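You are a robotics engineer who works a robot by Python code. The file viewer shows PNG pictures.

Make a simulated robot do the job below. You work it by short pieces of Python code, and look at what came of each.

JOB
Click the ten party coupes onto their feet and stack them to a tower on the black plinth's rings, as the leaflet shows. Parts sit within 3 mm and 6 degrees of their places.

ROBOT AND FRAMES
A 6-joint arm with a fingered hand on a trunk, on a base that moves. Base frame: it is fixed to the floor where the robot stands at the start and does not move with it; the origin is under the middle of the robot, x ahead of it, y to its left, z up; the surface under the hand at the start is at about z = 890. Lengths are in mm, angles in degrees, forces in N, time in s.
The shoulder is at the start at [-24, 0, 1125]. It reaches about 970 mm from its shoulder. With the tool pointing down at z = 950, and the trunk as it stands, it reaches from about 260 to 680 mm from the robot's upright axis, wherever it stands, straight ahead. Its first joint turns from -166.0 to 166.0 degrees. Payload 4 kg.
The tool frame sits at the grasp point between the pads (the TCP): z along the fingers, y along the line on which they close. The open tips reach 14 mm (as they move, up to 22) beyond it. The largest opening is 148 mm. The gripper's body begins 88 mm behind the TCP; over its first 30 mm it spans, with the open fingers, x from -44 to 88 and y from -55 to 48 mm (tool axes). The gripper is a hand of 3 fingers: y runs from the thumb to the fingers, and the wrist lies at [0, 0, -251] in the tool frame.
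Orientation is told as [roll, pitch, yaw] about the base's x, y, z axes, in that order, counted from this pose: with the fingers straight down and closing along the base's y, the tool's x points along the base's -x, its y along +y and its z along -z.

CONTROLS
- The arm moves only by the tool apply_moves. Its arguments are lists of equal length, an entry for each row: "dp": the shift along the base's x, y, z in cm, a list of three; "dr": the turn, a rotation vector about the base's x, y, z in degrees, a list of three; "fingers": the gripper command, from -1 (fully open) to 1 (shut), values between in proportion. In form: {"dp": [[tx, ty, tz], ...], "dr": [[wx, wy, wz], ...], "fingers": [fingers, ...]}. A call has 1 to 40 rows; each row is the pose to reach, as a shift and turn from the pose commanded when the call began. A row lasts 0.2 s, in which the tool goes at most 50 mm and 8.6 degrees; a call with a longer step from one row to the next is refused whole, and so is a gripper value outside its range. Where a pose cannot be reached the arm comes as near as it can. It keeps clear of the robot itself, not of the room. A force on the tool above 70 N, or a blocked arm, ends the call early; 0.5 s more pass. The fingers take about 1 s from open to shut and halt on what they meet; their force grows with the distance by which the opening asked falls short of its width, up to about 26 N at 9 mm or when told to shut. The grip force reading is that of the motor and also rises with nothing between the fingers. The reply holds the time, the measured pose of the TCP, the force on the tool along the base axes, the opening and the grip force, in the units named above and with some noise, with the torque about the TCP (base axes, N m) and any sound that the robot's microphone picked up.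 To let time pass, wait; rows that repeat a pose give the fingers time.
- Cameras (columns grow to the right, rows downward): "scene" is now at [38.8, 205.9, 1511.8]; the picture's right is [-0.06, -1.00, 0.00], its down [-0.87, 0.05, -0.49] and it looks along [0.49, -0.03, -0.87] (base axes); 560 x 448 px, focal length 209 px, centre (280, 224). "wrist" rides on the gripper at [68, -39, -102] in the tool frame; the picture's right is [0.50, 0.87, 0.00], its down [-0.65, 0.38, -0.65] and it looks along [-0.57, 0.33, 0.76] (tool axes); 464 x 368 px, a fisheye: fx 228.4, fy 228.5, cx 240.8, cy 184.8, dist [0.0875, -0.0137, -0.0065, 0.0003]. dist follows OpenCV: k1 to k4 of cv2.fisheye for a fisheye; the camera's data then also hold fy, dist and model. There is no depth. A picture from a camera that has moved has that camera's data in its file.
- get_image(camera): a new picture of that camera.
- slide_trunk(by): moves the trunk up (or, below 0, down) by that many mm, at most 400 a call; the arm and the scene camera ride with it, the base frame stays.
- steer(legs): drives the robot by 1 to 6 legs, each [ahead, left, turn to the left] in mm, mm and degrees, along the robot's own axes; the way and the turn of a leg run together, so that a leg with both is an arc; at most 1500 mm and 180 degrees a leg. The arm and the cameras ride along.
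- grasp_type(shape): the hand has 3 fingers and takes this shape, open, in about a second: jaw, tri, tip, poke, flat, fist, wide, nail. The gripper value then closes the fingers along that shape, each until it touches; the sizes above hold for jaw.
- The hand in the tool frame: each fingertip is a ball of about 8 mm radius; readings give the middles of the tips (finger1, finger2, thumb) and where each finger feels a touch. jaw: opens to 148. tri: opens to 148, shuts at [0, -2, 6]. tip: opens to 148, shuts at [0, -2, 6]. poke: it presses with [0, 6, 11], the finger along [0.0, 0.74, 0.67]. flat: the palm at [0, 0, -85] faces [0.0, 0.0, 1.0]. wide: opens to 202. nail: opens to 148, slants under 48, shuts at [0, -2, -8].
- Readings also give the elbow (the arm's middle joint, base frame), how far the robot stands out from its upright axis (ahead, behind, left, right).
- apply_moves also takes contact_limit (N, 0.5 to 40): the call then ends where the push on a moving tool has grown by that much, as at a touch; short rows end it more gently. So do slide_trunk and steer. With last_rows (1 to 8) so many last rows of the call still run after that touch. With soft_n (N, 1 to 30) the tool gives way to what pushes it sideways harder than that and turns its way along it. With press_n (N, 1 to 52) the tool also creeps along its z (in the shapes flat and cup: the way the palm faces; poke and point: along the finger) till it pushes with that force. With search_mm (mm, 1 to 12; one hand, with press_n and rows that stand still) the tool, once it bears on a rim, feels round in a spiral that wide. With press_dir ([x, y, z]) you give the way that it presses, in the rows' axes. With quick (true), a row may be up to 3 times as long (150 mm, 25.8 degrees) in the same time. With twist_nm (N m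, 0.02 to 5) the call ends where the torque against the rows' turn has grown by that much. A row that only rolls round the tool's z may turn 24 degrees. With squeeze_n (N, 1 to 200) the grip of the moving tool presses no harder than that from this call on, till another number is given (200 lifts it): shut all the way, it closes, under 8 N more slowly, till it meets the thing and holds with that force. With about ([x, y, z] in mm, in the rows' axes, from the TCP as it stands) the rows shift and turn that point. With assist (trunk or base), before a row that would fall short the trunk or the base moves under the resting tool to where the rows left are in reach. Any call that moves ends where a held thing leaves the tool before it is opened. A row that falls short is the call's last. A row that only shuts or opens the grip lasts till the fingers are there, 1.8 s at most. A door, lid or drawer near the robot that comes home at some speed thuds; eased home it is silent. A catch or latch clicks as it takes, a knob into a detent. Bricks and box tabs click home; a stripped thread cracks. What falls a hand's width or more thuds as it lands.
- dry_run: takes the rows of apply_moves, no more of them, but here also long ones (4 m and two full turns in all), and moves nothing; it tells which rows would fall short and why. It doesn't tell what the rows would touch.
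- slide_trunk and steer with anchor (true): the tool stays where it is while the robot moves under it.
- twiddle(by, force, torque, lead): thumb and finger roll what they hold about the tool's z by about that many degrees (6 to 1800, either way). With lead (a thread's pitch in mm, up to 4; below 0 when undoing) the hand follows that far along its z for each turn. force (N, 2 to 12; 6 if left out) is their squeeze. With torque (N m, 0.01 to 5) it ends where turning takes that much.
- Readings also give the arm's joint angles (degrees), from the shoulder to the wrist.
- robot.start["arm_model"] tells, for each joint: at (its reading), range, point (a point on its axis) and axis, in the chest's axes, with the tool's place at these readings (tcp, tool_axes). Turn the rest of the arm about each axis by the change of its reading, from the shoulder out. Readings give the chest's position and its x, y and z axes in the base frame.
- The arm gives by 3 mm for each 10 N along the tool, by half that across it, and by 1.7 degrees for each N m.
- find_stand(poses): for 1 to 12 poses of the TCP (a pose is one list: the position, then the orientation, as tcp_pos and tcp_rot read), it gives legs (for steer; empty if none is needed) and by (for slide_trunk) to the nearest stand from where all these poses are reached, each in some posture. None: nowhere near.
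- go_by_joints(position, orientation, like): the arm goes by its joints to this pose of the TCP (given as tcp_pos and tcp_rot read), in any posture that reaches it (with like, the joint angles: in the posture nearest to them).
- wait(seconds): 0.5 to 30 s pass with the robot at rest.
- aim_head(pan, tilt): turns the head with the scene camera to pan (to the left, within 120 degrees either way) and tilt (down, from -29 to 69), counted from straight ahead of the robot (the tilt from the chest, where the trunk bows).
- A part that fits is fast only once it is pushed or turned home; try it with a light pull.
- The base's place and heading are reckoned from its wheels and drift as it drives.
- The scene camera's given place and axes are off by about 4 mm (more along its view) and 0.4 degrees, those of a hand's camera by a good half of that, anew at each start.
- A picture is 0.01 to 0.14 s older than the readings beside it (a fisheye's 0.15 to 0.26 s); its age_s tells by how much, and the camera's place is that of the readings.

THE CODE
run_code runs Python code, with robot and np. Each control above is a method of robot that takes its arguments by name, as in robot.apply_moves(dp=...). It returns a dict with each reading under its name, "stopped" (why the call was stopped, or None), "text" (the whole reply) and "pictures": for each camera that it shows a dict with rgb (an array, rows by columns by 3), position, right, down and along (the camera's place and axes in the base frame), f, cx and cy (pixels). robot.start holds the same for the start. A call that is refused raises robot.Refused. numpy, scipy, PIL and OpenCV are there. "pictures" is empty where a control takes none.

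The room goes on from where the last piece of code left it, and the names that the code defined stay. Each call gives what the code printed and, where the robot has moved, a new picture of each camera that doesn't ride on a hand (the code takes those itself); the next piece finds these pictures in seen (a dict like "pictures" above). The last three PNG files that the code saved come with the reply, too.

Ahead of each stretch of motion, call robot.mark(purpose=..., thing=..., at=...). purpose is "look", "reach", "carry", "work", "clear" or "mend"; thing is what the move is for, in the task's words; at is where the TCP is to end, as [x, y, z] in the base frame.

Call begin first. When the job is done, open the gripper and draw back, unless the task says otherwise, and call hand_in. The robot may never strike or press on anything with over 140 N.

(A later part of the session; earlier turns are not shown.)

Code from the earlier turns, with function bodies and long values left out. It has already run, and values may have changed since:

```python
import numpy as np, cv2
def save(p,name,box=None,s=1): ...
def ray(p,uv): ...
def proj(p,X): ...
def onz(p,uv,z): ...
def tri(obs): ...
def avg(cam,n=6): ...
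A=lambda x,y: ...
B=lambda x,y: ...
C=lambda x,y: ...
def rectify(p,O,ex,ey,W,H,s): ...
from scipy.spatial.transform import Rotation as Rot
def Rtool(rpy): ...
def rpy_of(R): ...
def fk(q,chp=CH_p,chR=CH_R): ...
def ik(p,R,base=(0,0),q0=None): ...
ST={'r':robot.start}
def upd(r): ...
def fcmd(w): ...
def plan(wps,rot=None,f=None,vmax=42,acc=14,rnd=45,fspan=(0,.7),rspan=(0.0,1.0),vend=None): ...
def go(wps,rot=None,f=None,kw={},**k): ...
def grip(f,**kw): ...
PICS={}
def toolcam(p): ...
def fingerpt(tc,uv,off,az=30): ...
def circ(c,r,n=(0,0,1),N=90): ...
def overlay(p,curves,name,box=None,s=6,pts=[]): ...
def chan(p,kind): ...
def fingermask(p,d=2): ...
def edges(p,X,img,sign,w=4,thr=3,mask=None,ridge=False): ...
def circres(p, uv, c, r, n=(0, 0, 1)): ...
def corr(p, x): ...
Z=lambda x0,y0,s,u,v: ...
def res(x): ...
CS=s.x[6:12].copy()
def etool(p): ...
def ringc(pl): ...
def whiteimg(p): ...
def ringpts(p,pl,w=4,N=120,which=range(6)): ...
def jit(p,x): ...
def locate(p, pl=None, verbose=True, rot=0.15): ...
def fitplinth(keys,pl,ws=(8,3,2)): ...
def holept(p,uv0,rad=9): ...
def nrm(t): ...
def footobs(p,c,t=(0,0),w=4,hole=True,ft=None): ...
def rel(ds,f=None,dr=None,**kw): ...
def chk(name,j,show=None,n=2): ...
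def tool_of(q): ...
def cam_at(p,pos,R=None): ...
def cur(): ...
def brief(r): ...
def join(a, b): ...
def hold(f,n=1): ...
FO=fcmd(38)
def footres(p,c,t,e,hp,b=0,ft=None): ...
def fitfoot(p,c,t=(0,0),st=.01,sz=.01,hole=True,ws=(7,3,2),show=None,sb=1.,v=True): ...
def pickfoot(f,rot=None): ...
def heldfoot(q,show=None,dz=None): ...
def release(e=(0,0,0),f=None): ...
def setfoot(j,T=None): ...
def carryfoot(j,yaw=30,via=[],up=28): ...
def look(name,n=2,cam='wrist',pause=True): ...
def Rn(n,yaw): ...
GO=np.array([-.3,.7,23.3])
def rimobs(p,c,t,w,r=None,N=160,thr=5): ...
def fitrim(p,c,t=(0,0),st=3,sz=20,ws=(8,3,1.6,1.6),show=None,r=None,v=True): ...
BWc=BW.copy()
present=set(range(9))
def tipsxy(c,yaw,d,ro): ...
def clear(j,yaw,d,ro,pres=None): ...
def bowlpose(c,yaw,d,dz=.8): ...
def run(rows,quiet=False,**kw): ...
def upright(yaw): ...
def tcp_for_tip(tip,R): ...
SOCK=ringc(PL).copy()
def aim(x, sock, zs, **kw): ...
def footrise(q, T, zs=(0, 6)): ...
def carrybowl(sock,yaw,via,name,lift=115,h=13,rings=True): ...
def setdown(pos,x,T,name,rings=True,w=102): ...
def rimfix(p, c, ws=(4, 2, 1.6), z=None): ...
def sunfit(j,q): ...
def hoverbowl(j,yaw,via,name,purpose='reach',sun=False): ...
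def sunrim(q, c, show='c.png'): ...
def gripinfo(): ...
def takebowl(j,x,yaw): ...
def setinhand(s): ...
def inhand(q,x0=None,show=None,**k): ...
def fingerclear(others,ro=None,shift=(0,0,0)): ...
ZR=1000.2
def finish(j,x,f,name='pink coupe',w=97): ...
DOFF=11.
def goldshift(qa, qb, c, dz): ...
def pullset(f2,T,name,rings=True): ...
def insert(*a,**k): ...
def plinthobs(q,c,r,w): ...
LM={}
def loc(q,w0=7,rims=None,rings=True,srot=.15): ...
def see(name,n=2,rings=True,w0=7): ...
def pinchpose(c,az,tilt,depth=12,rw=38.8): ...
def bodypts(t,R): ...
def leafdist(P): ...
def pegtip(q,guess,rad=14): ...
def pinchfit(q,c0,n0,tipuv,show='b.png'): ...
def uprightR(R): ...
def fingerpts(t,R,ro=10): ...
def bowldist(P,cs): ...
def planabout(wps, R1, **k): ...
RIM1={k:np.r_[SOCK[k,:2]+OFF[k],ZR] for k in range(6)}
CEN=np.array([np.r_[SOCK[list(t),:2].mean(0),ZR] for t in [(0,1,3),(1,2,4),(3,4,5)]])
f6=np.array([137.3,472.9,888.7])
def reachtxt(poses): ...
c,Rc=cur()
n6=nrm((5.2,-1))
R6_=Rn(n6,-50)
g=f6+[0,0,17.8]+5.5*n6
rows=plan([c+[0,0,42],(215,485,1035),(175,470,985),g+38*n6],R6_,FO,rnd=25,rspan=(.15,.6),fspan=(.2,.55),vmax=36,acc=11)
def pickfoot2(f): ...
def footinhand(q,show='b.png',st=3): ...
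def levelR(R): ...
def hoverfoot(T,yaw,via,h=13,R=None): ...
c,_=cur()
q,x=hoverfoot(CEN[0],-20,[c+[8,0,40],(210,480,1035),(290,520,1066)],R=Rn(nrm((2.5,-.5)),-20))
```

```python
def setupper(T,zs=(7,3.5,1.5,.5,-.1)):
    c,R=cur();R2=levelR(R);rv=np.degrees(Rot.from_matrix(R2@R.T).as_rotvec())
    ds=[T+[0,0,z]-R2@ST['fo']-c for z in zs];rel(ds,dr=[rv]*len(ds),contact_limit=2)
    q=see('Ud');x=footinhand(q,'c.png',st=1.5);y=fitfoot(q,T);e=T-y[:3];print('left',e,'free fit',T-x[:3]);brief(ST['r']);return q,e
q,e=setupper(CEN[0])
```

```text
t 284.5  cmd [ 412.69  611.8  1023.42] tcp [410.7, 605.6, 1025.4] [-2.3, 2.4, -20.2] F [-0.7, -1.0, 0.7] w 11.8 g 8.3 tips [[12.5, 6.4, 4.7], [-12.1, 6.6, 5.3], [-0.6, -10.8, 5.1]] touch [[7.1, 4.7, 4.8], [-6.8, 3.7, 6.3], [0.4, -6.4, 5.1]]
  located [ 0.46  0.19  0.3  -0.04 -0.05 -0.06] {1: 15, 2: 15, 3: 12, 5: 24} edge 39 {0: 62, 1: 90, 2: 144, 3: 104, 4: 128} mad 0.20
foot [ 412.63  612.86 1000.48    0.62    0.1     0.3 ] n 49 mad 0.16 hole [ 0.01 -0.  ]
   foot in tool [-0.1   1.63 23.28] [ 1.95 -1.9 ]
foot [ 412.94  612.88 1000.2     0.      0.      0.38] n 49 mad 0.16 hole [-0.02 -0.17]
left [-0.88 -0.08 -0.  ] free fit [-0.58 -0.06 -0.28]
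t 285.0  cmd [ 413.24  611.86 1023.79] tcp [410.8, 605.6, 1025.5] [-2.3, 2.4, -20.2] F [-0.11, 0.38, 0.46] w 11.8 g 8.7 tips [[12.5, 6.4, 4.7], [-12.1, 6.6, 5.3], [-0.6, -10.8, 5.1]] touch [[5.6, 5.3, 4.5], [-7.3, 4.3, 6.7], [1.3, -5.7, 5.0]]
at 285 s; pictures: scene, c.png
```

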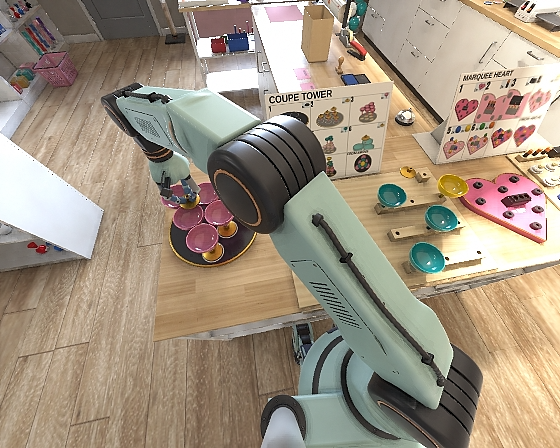

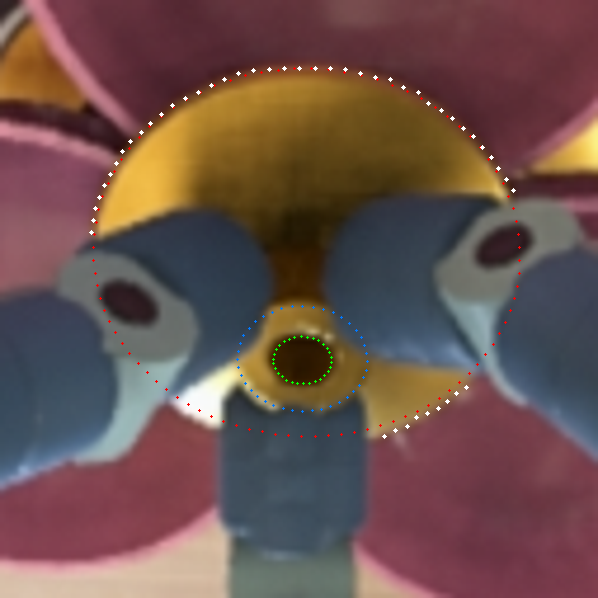

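```python
release()
f7=onz(PICS['S2'] and corr(PICS['S2'],CS),(322,227),900)[0];print(f7)
f7=np.array([350,205,898.7]);robot.mark(purpose='reach',thing='foot',at=(f7+[0,0,23]).tolist())
c,_=cur();go([c+[0,0,45],(385,420,1060),(355,240,1000),(350,205,962)],[0,0,-15],rnd=45,rspan=(.15,.9))
q=see('F7h',rings=False);save(q,'a.png',None,2.5)
x=fitfoot(q,f7,sz=.7,sb=.1,show='b.png')
```

```text
t 286.2  cmd [ 413.24  611.86 1023.79] tcp [410.8, 605.6, 1025.4] [-2.3, 2.4, -20.2] F [-0.31, 0.13, 0.27] w 39.6 g 0.1 tips [[22.8, 13.2, 6.0], [-22.7, 13.1, 6.0], [0.9, -27.0, 5.8]] touch None
[347.55 200.74 900.  ]
t 289.5  cmd [350. 205. 962.] tcp [348.5, 199.7, 964.3] [0.1, 0.0, -15.2] F [-0.6, -0.6, 0.4] w 39.7 g 0.1 tips [[22.8, 13.2, 6.0], [-22.7, 13.1, 6.0], [0.9, -27.0, 5.8]] touch None
foot [350.49 204.75 898.08   0.    -0.    -0.1 ] n 78 mad 0.19 hole [ 0.08 -0.47]
at 290 s; pictures: scene, a.png, b.png
```

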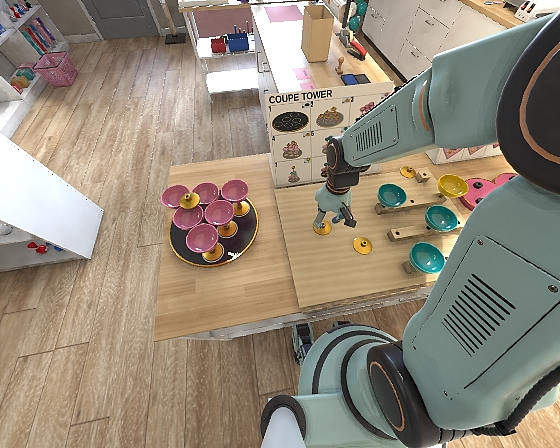

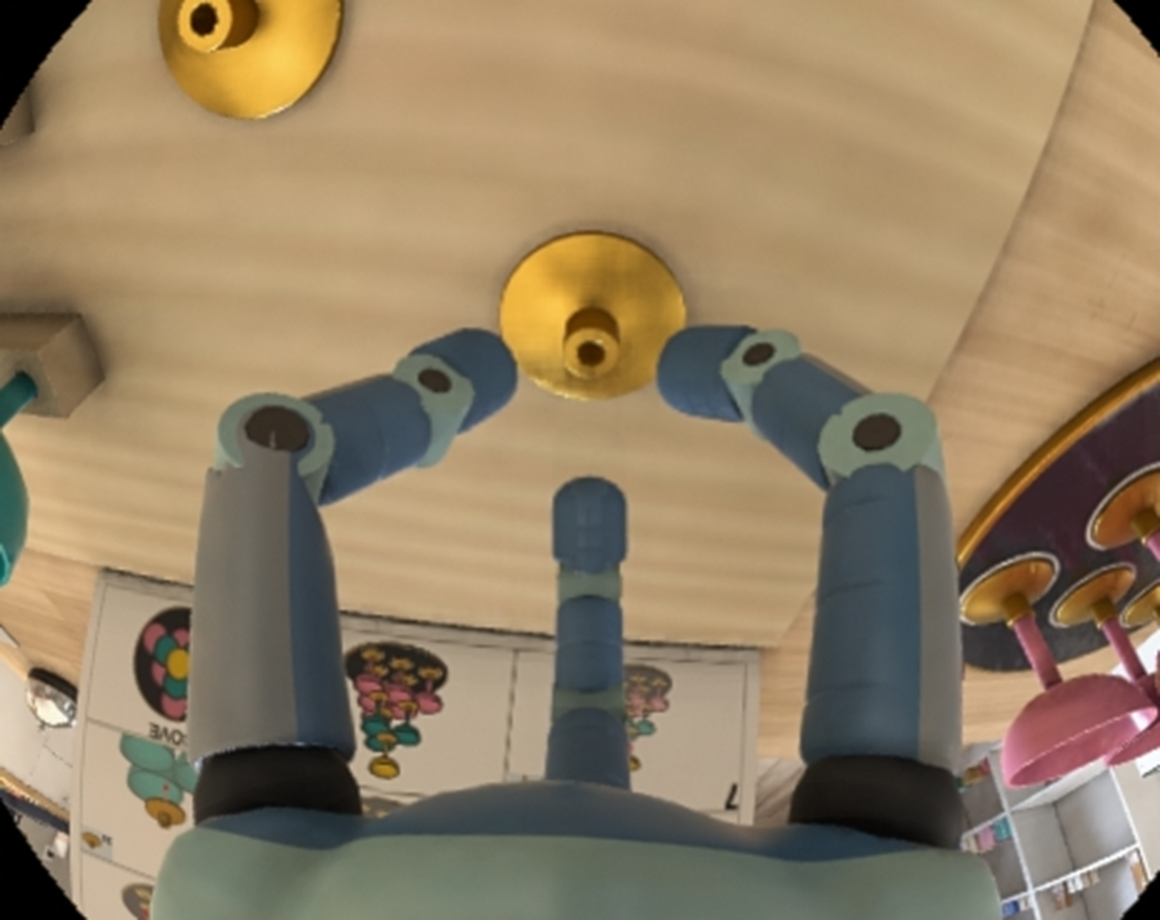

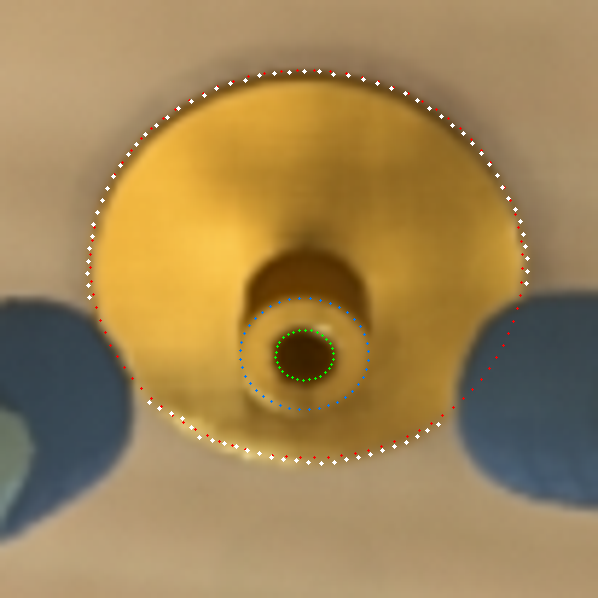

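```python
RIM1[2][:2]=SOCK[2,:2]+(.1,-.7);LM.update(RIM1)
pickfoot2(x)
c,_=cur()
q,x=hoverfoot(CEN[1],-20,[c+[0,0,50],(375,330,1060)])
u0=fitfoot(q,CEN[0],hole=True);print('first upper foot off',u0[:2]-CEN[0,:2])
assert np.linalg.norm(x[:2]-CEN[1,:2])<8 and abs(x[2]-ZR-13)<3
q,e=setupper(CEN[1])
assert np.linalg.norm(e)<1.3
release()
f8=np.array([276.5,88,898.5]);robot.mark(purpose='reach',thing='foot',at=(f8+[0,0,23]).tolist())
c,_=cur();go([c+[0,0,45],(360,380,1060),(285,130,1000),(276.5,88,962)],[0,0,-25],rnd=45,rspan=(.15,.9))
q=see('F8h',rings=False);save(q,'a.png',None,2.5)
x=fitfoot(q,f8,sz=.7,sb=.1,show='b.png')
```

```text
t 293.0  cmd [350.02 204.16 921.38] tcp [349.2, 197.9, 922.8] [0.0, 0.0, -15.2] F [-0.05, -0.04, 0.12] w 13.6 g 12.2 tips [[12.8, 5.4, 5.7], [-10.3, 8.0, 4.8], [0.1, -12.3, 5.6]] touch [[8.6, 2.9, 5.8], [-4.6, 6.3, 5.6], [-1.8, -6.0, 5.0]]
t 296.6  cmd [ 416.21  523.82 1036.5 ] tcp [415.6, 518.6, 1037.2] [0.0, 0.2, -19.9] F [0.8, -0.2, -0.1] w 13.6 g 12.2 tips [[10.4, 7.9, 5.3], [-12.2, 6.9, 4.4], [0.4, -10.3, 4.5]] touch [[7.2, 4.3, 5.3], [-6.6, 5.5, 4.6], [-0.6, -5.5, 4.7]]
  located [-1.35  1.23 -0.28 -0.19 -0.26  0.1 ] {1: 7, 2: 9, 3: 18, 4: 15, 6: 10} edge 38 {0: 53, 1: 57, 2: 85, 3: 114, 4: 111, 5: 47} mad 0.20
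foot [ 415.51  525.59 1013.28    0.75    0.41    0.34] n 45 mad 0.14 hole [-0.   -0.01]
   foot in tool [ 0.06  0.77 23.28] [-0.57  0.64]
foot [ 412.65  613.5  1000.2     0.      0.      0.49] n 47 mad 0.29 hole [ 0.04 -0.09]
first upper foot off [0.6 0.7]
t 298.4  cmd [ 416.22  523.46 1023.37] tcp [416.5, 517.0, 1024.3] [0.7, -0.5, -19.9] F [-0.7, -0.5, -0.2] w 13.5 g 12.6 tips [[12.4, 7.7, 5.1], [-12.2, 6.9, 4.4], [0.4, -10.3, 4.5]] touch [[8.3, 4.1, 5.4], [-6.4, 4.7, 5.1], [-1.2, -6.6, 4.9]]
  located [ 0.36 -0.47  0.14 -0.1  -0.18  0.09] {1: 11, 2: 6, 3: 18, 4: 15, 6: 6} edge 37 {0: 63, 1: 52, 2: 84, 3: 122, 4: 105, 5: 46} mad 0.22
foot [ 417.04  523.9  1000.49    0.87   -0.07    0.33] n 46 mad 0.17 hole [-0.01 -0.02]
   foot in tool [ 0.4   0.69 23.25] [-1.41  0.87]
foot [ 417.49  523.91 1000.2     0.      0.      0.46] n 46 mad 0.17 hole [ 0.01 -0.15]
left [-0.76  0.46 -0.  ] free fit [-0.31  0.47 -0.29]
t 298.9  cmd [ 416.87  522.95 1023.74] tcp [416.5, 517.0, 1024.4] [0.8, -0.6, -19.8] F [-0.23, -0.04, -0.18] w 13.5 g 11.6 tips [[12.4, 7.7, 5.1], [-12.2, 6.9, 4.4], [0.4, -10.3, 4.5]] touch [[8.1, 4.0, 4.6], [-7.4, 4.7, 5.3], [-1.2, -5.6, 5.1]]
t 300.1  cmd [ 416.87  522.95 1023.74] tcp [416.5, 517.0, 1024.5] [0.8, -0.6, -19.8] F [0.1, 0.15, -0.03] w 37.3 g 0.1 tips [[22.8, 13.4, 5.2], [-23.4, 13.7, 6.2], [-0.1, -26.7, 6.3]] touch None
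t 303.8  cmd [276.5  88.  962. ] tcp [274.9, 83.0, 963.2] [0.0, 0.2, -25.0] F [0.5, 0.6, 0.4] w 37.3 g 0.1 tips [[22.8, 13.4, 5.2], [-23.4, 13.7, 6.2], [-0.1, -26.7, 6.3]] touch None
foot [275.84  87.78 898.23   0.     0.    -0.05] n 73 mad 0.11 hole [-0.06 -0.29]
at 304 s; pictures: scene, c.png, a.png, b.png
```

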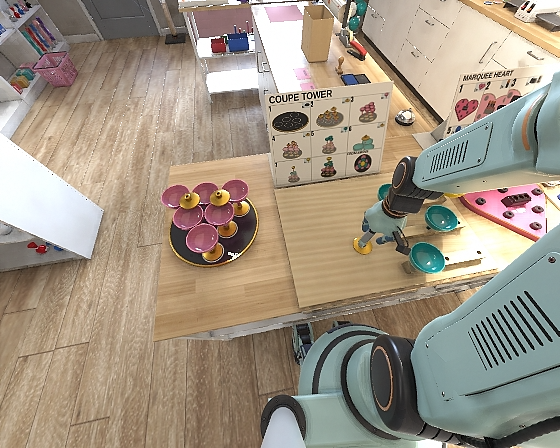

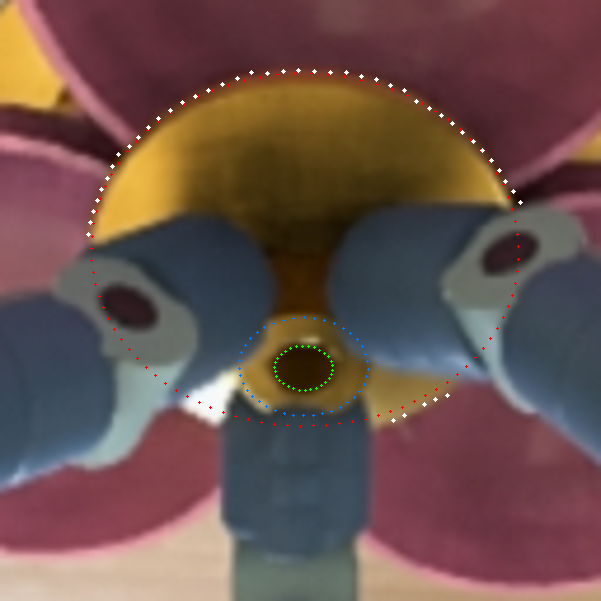

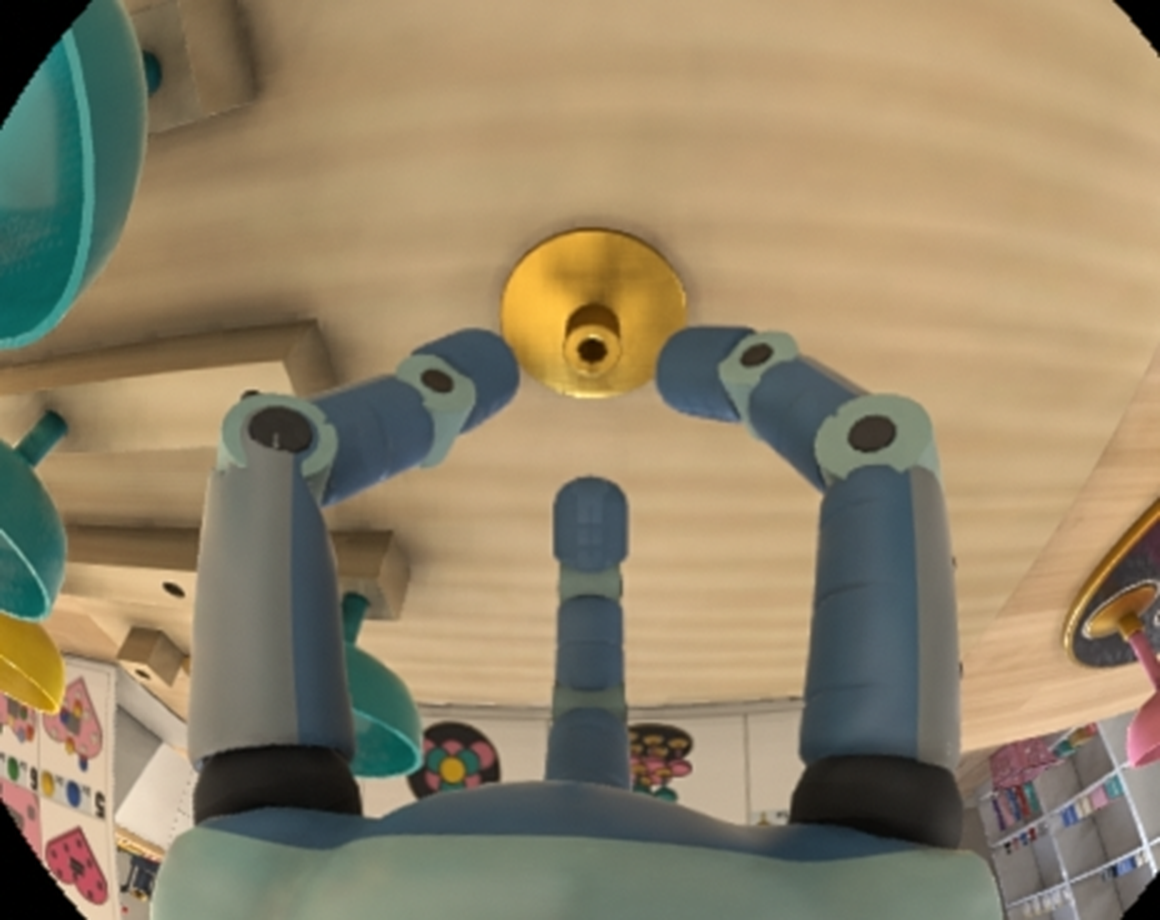

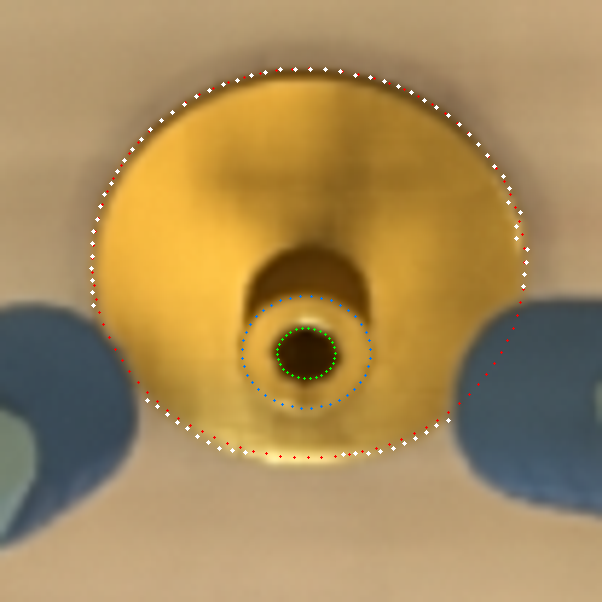

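```python
pickfoot2(x)
c,_=cur()
q,x=hoverfoot(CEN[2],-25,[c+[0,0,50],(305,330,1060)])
assert np.linalg.norm(x[:2]-CEN[2,:2])<8 and abs(x[2]-ZR-13)<3
q,e=setupper(CEN[2],zs=(7,3.5,1.5,.4,-.3))
for k in (0,1): u0=fitfoot(q,CEN[k],hole=False);print('upper foot off',u0[:2]-CEN[k,:2])
assert np.linalg.norm(e)<1.3
release()
print([(j,[(y,round(float(clear(j,y,10,62)))) for y in range(-100,40,10)]) for j in (0,4,6)])
```

```text
t 307.0  cmd [275.28  87.28 921.53] tcp [275.0, 80.5, 922.7] [0.0, 0.1, -25.0] F [-0.02, 0.01, 0.07] w 11.1 g 11.5 tips [[11.1, 5.9, 4.2], [-11.2, 6.9, 6.6], [-0.2, -13.2, 4.9]] touch [[6.8, 3.1, 6.0], [-6.4, 4.1, 5.5], [0.3, -6.7, 5.0]]
t 311.2  cmd [ 337.24  564.03 1036.5 ] tcp [335.7, 557.3, 1036.9] [-0.1, 0.1, -25.0] F [-0.3, -1.2, -0.8] w 10.8 g 12.5 tips [[11.1, 6.3, 5.8], [-11.5, 6.1, 6.6], [-0.2, -13.2, 4.9]] touch [[6.3, 2.9, 6.2], [-7.7, 3.5, 6.5], [0.0, -6.7, 4.9]]
  located [-0.22  0.19 -1.09 -0.13 -0.1  -0.02] {1: 7, 4: 12, 5: 15} edge 94 {0: 37, 1: 35, 2: 30, 3: 46, 4: 51, 5: 111} mad 0.17
foot [ 337.96  563.25 1012.26   -0.24    0.13    0.7 ] n 45 mad 0.10 hole [-0.01 -0.01]
   foot in tool [-0.99 -0.32 23.27] [0.27 0.01]
t 313.0  cmd [ 337.14  565.19 1023.18] tcp [336.2, 559.4, 1023.6] [-0.1, 0.1, -25.0] F [-0.1, 0.8, 0.3] w 10.8 g 12.3 tips [[11.1, 6.3, 5.8], [-11.5, 6.1, 6.6], [0.7, -12.2, 4.5]] touch [[5.8, 2.4, 5.0], [-7.0, 3.9, 6.4], [0.5, -6.8, 4.8]]
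  located [ 0.01  0.4   0.07 -0.12 -0.13 -0.05] {1: 7, 4: 13, 5: 13} edge 89 {0: 43, 1: 18, 3: 36, 4: 49, 5: 109} mad 0.16
foot [ 337.63  564.7  1000.2     0.96    0.3     0.69] n 44 mad 0.21 hole [ 0.01 -0.04]
   foot in tool [-0.6  -0.45 23.22] [-0.47  0.69]
foot [ 337.84  564.76 1000.2     0.      0.      0.7 ] n 44 mad 0.19 hole [-0.07 -0.23]
left [-0.03 -0.22 -0.  ] free fit [ 0.17 -0.16  0.  ]
t 313.5  cmd [ 337.38  565.31 1023.43] tcp [336.2, 559.5, 1023.7] [0.0, 0.1, -25.0] F [-0.13, -0.1, -0.1] w 10.8 g 12.0 tips [[11.1, 6.3, 5.8], [-11.5, 6.1, 6.6], [0.7, -12.2, 4.5]] touch [[6.0, 3.0, 7.2], [-7.5, 3.5, 6.0], [-0.3, -6.3, 5.5]]
foot [ 411.92  613.36 1000.2     0.      0.      0.57] n 27 mad 0.13 hole 
upper foot off [-0.14  0.56]
foot [ 415.84  523.01 1000.2    -0.      0.      0.27] n 43 mad 0.27 hole 
upper foot off [-0.89 -1.36]
t 314.6  cmd [ 337.38  565.31 1023.43] tcp [336.3, 559.5, 1023.8] [0.0, 0.1, -25.0] F [-0.05, 0.04, -0.24] w 38.4 g 0.0 tips [[22.7, 13.7, 5.8], [-23.0, 13.2, 5.3], [0.6, -27.4, 6.1]] touch None
[(0, [(-100, 76), (-90, 75), (-80, 62), (-70, 51), (-60, 42), (-50, 35), (-40, 33), (-30, 34), (-20, 39), (-10, 48), (0, 58), (10, 70), (20, 79), (30, 70)]), (4, [(-100, 48), (-90, 51), (-80, 53), (-70, 48), (-60, 47), (-50, 48), (-40, 52), (-30, 50), (-20, 48), (-10, 48), (0, 51), (10, 53), (20, 48), (30, 42)]), (6, [(-100, 68), (-90, 59), (-80, 53), (-70, 49), (-60, 47), (-50, 49), (-40, 53), (-30, 59), (-20, 67), (-10, 76), (0, 75), (10, 63), (20, 52), (30, 42)])]
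at 315 s; pictures: scene, a.png, b.png, c.png
```

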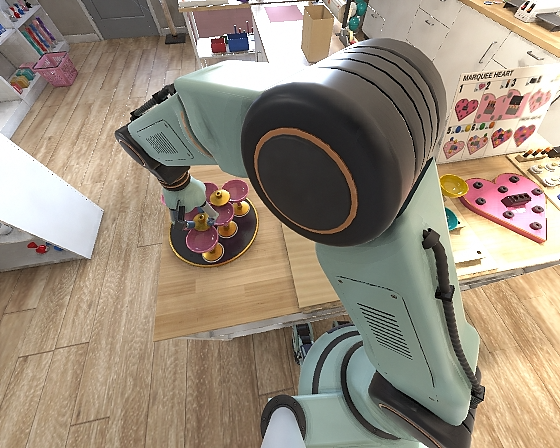

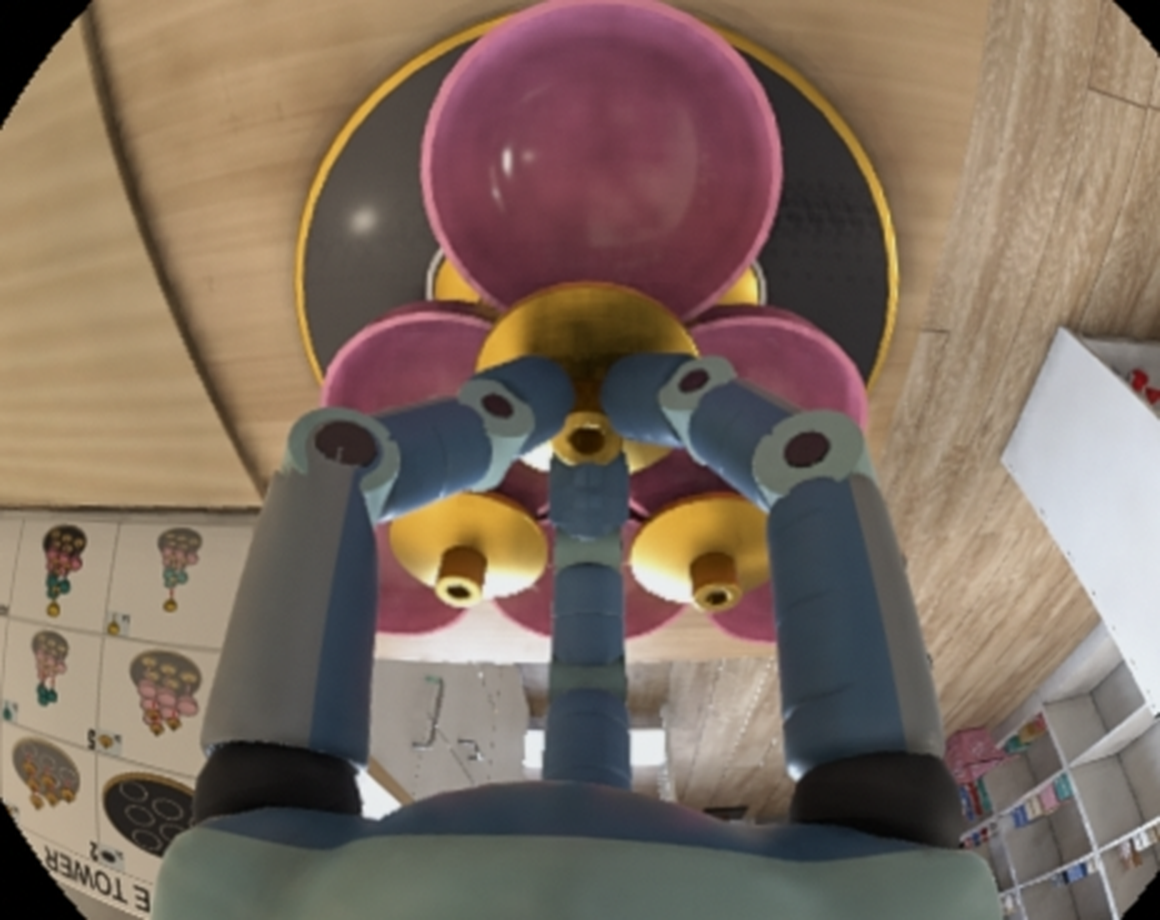

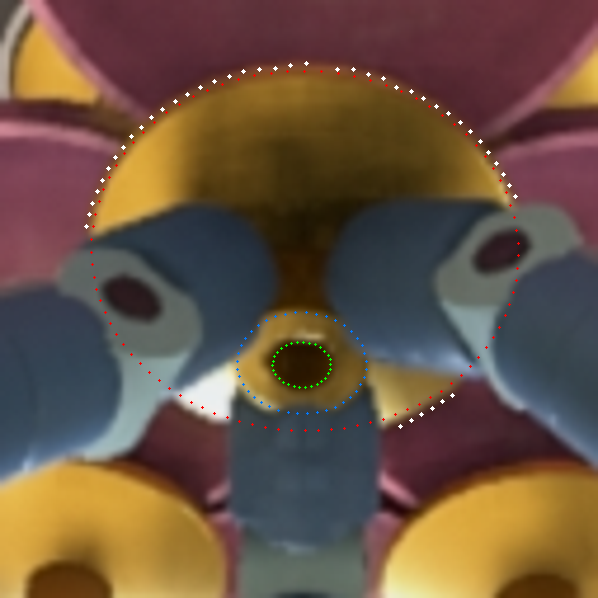

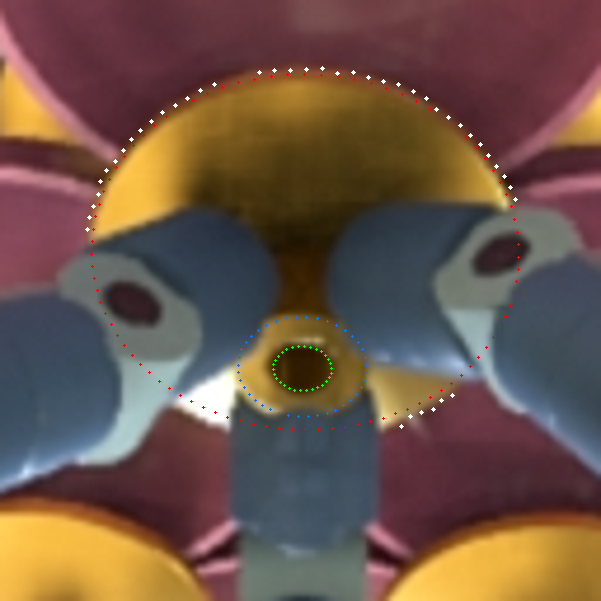

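```python
import inspect
from PIL import Image
p=robot.get_image(camera='scene')
pp=p['pictures']['scene']
Image.fromarray(pp['rgb']).resize((1400,1120),Image.LANCZOS).save('s.png')
p=robot.get_image(camera='wrist');pp=p['pictures']['wrist']
Image.fromarray(pp['rgb']).resize((1160,920),Image.LANCZOS).save('w.png')
```

```text
at 315 s; pictures: s.png, w.png
```

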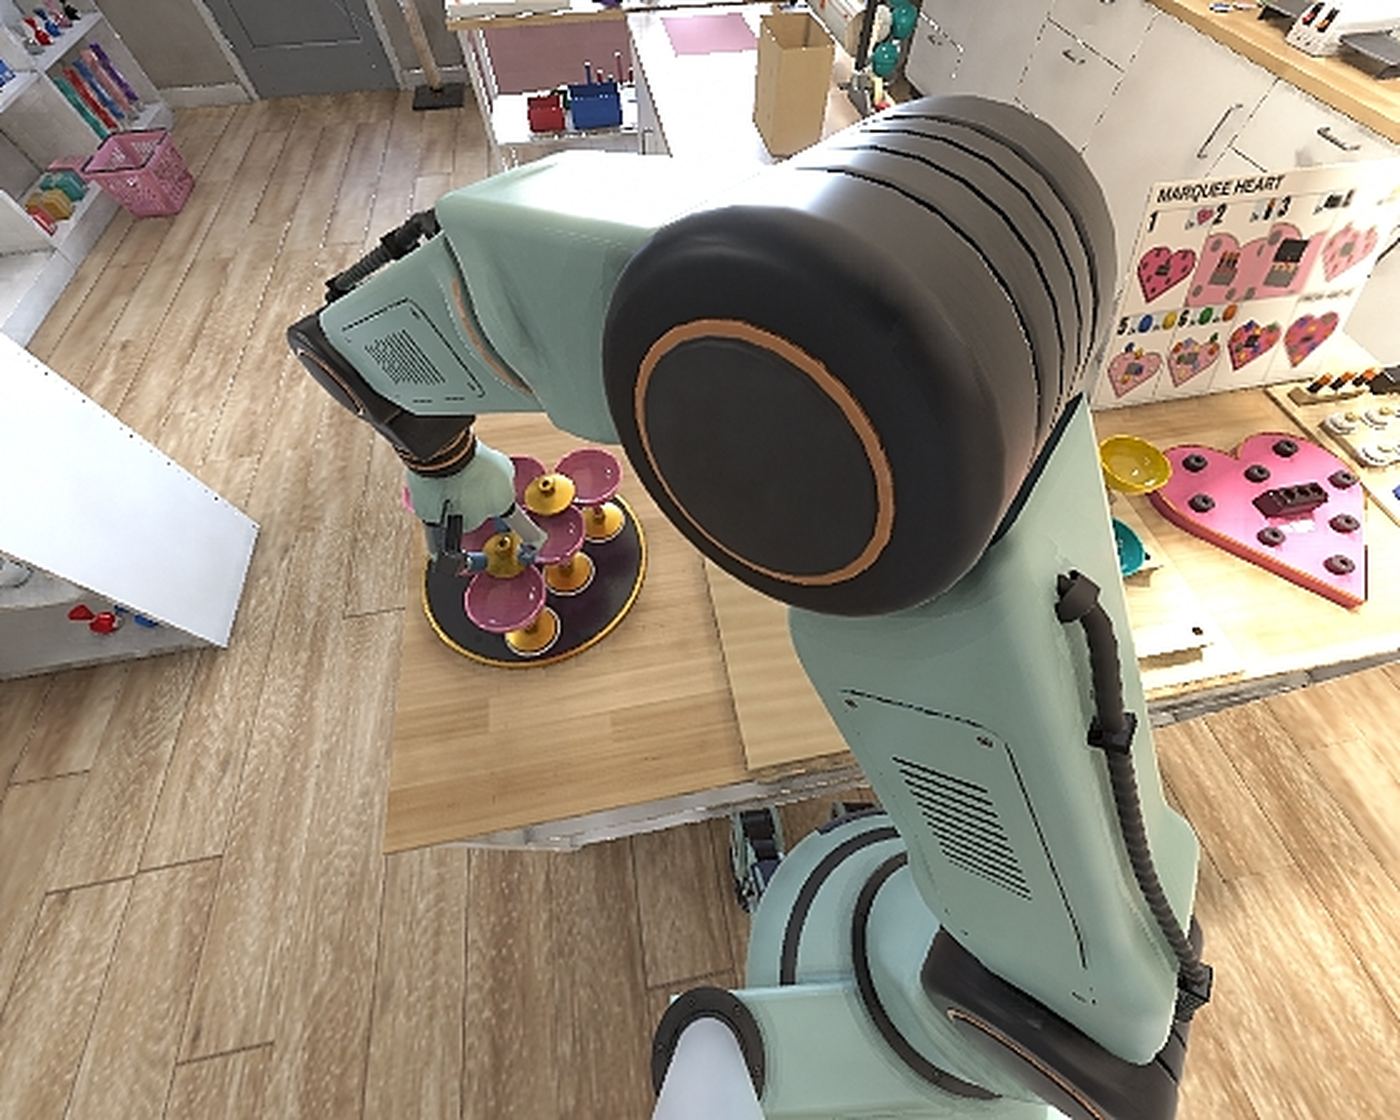

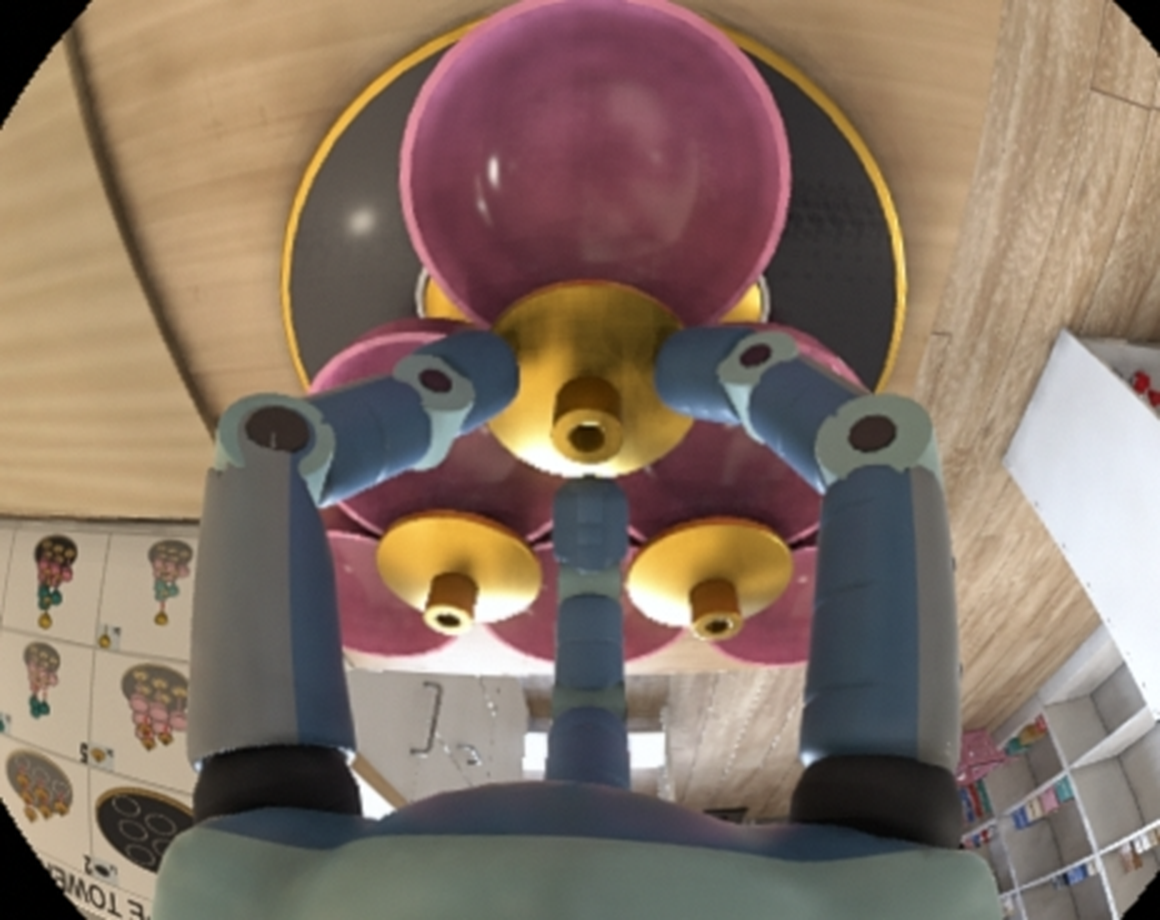

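```python
BWc[:,2]=990.4
c,_=cur()
x=hoverbowl(0,-25,[c+[0,0,55]],'teal bowl')
print(bowldist(fingerpts(bowlpose(x,-25,DOFF),Rtool([0,0,-25]),61),[BWc[k] for k in present if k!=0]))
```

```text
t 318.7  cmd [ 397.37  -18.01 1018.2 ] tcp [395.9, -24.8, 1020.2] [0.0, 0.2, -25.0] F [0.0, 0.7, 0.6] w 103.4 g 0.0 tips [[53.2, 31.4, 5.9], [-53.2, 30.6, 5.9], [-0.1, -61.3, 5.7]] touch None
rim [403.1   -7.62 989.15  -0.53   0.14] n 160 mad 0.10
expected [402.02  -8.04 990.4 ]
27.584121950049443
at 319 s; pictures: scene, b.png, a.png
```

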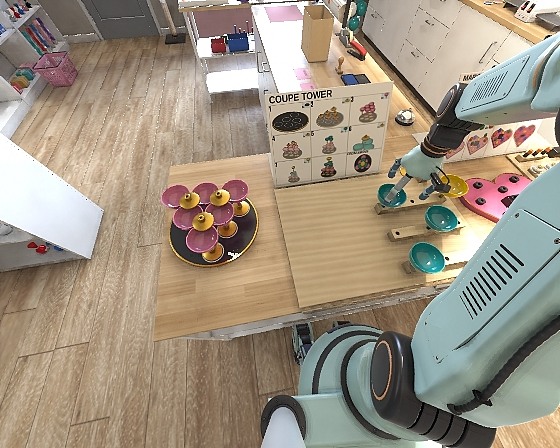

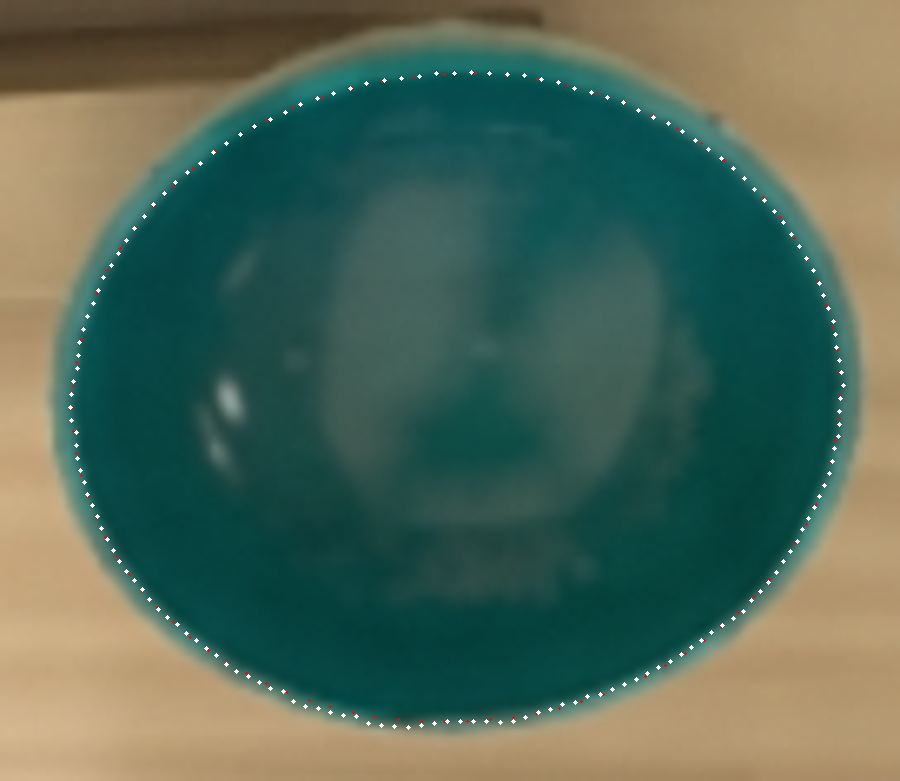

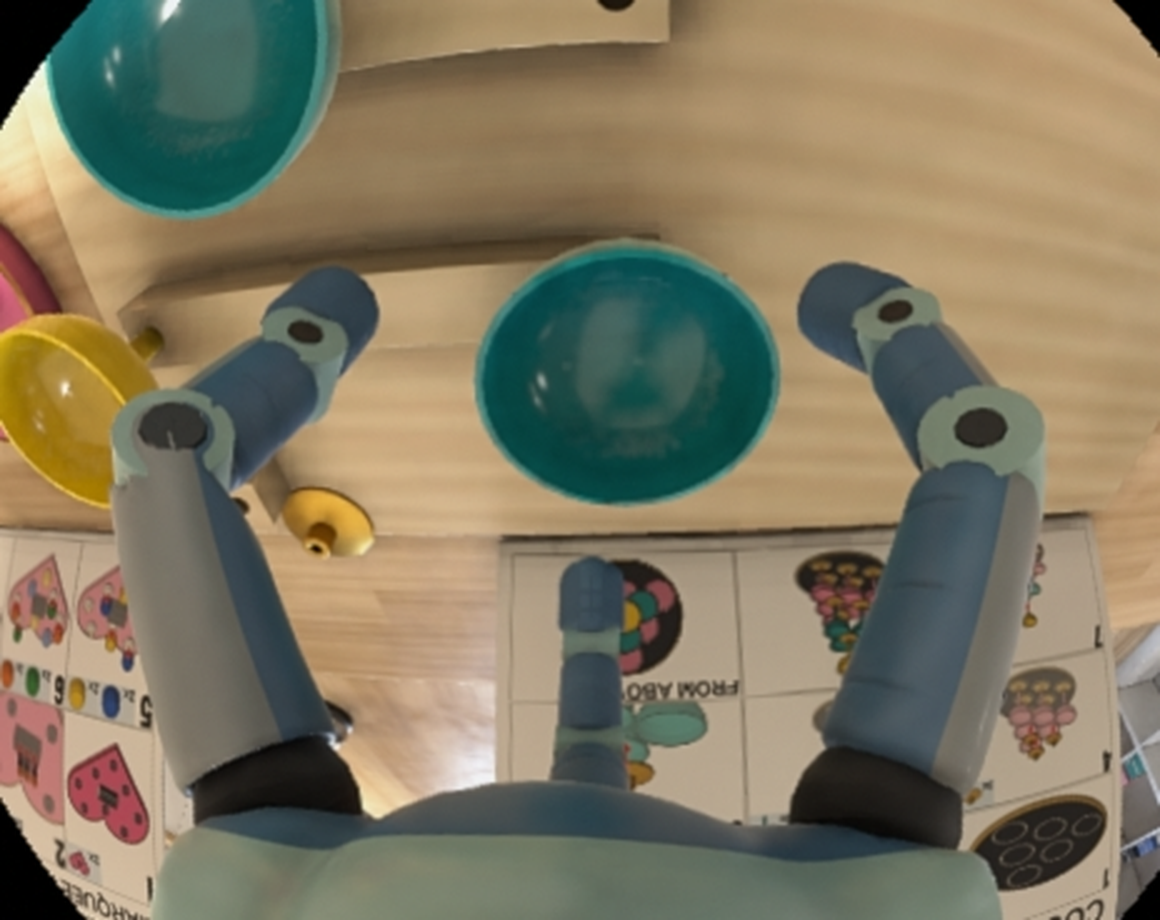

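```python
s=takebowl(0,x,-25);setinhand(s);print(s)
T=CEN[0].copy()
c,_=cur()
q,x=carrybowl(T+[0,0,21],-25,[np.array([405,430,1150.])],'teal bowl',lift=122)
f=fitfoot(q,T,hole=False,show='c.png');print('off',f[:2]-T[:2]);brief(ST['r'])
```

```text
t 320.3  cmd [398.45 -17.59 989.95] tcp [398.2, -22.9, 991.6] [0.0, 0.2, -25.0] F [0.0, -0.4, -0.5] w 103.4 g 0.0 tips [[53.2, 31.4, 5.9], [-53.2, 30.6, 5.9], [-0.1, -61.3, 5.7]] touch None
t 323.4  cmd [398.45 -17.59 989.95] tcp [397.7, -23.0, 991.9] [0.0, 0.1, -25.0] F [0.03, 0.59, -0.1] w 77.2 g 10.8 tips [[44.0, 23.2, 5.3], [-43.9, 23.5, 5.9], [0.2, -41.7, 5.3]] touch [[38.9, 21.8, 6.4], [-40.6, 21.8, 5.6], [-0.8, -37.4, 4.9]]
tips circle [-0.01  5.67 47.37] ok True
[-0.01  5.67 47.37]
t 328.7  cmd [ 409.65  607.67 1126.53] tcp [407.2, 601.4, 1127.8] [-3.3, 0.0, -25.2] F [0.3, 0.8, -0.3] w 77.1 g 11.2 tips [[44.2, 24.1, 6.0], [-43.9, 23.5, 5.9], [0.2, -41.7, 5.3]] touch [[38.6, 23.1, 6.0], [-40.2, 22.9, 5.9], [-0.8, -35.8, 5.2]]
  located [-1.1   0.61  0.24 -0.23 -0.11 -0.1 ] {1: 13, 2: 7} edge 47 {0: 30, 1: 22, 2: 73, 3: 96, 4: 96, 5: 18} mad 0.18
rim [ 409.9   614.03 1129.22    1.38   -0.2 ] n 122 mad 0.19
   bowl in tool [ 1.63  6.06 -2.64] tilt in tool [-1.35 -2.91] tip [ 407.68  614.34 1037.25]
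foot [ 412.61  612.73 1000.2     0.     -0.      0.79] n 53 mad 0.14 hole 
off [ 0.56 -0.07]
t 329.2  cmd [ 408.75  607.72 1126.93] tcp [407.2, 601.3, 1128.0] [-3.3, 0.0, -25.2] F [0.43, 0.08, -0.15] w 77.1 g 10.9 tips [[44.2, 24.1, 6.0], [-43.9, 23.5, 5.9], [0.2, -41.7, 5.3]] touch [[38.3, 22.8, 6.4], [-40.3, 22.2, 5.9], [0.0, -36.3, 4.8]]
at 329 s; pictures: scene, b.png, a.png, c.png
```

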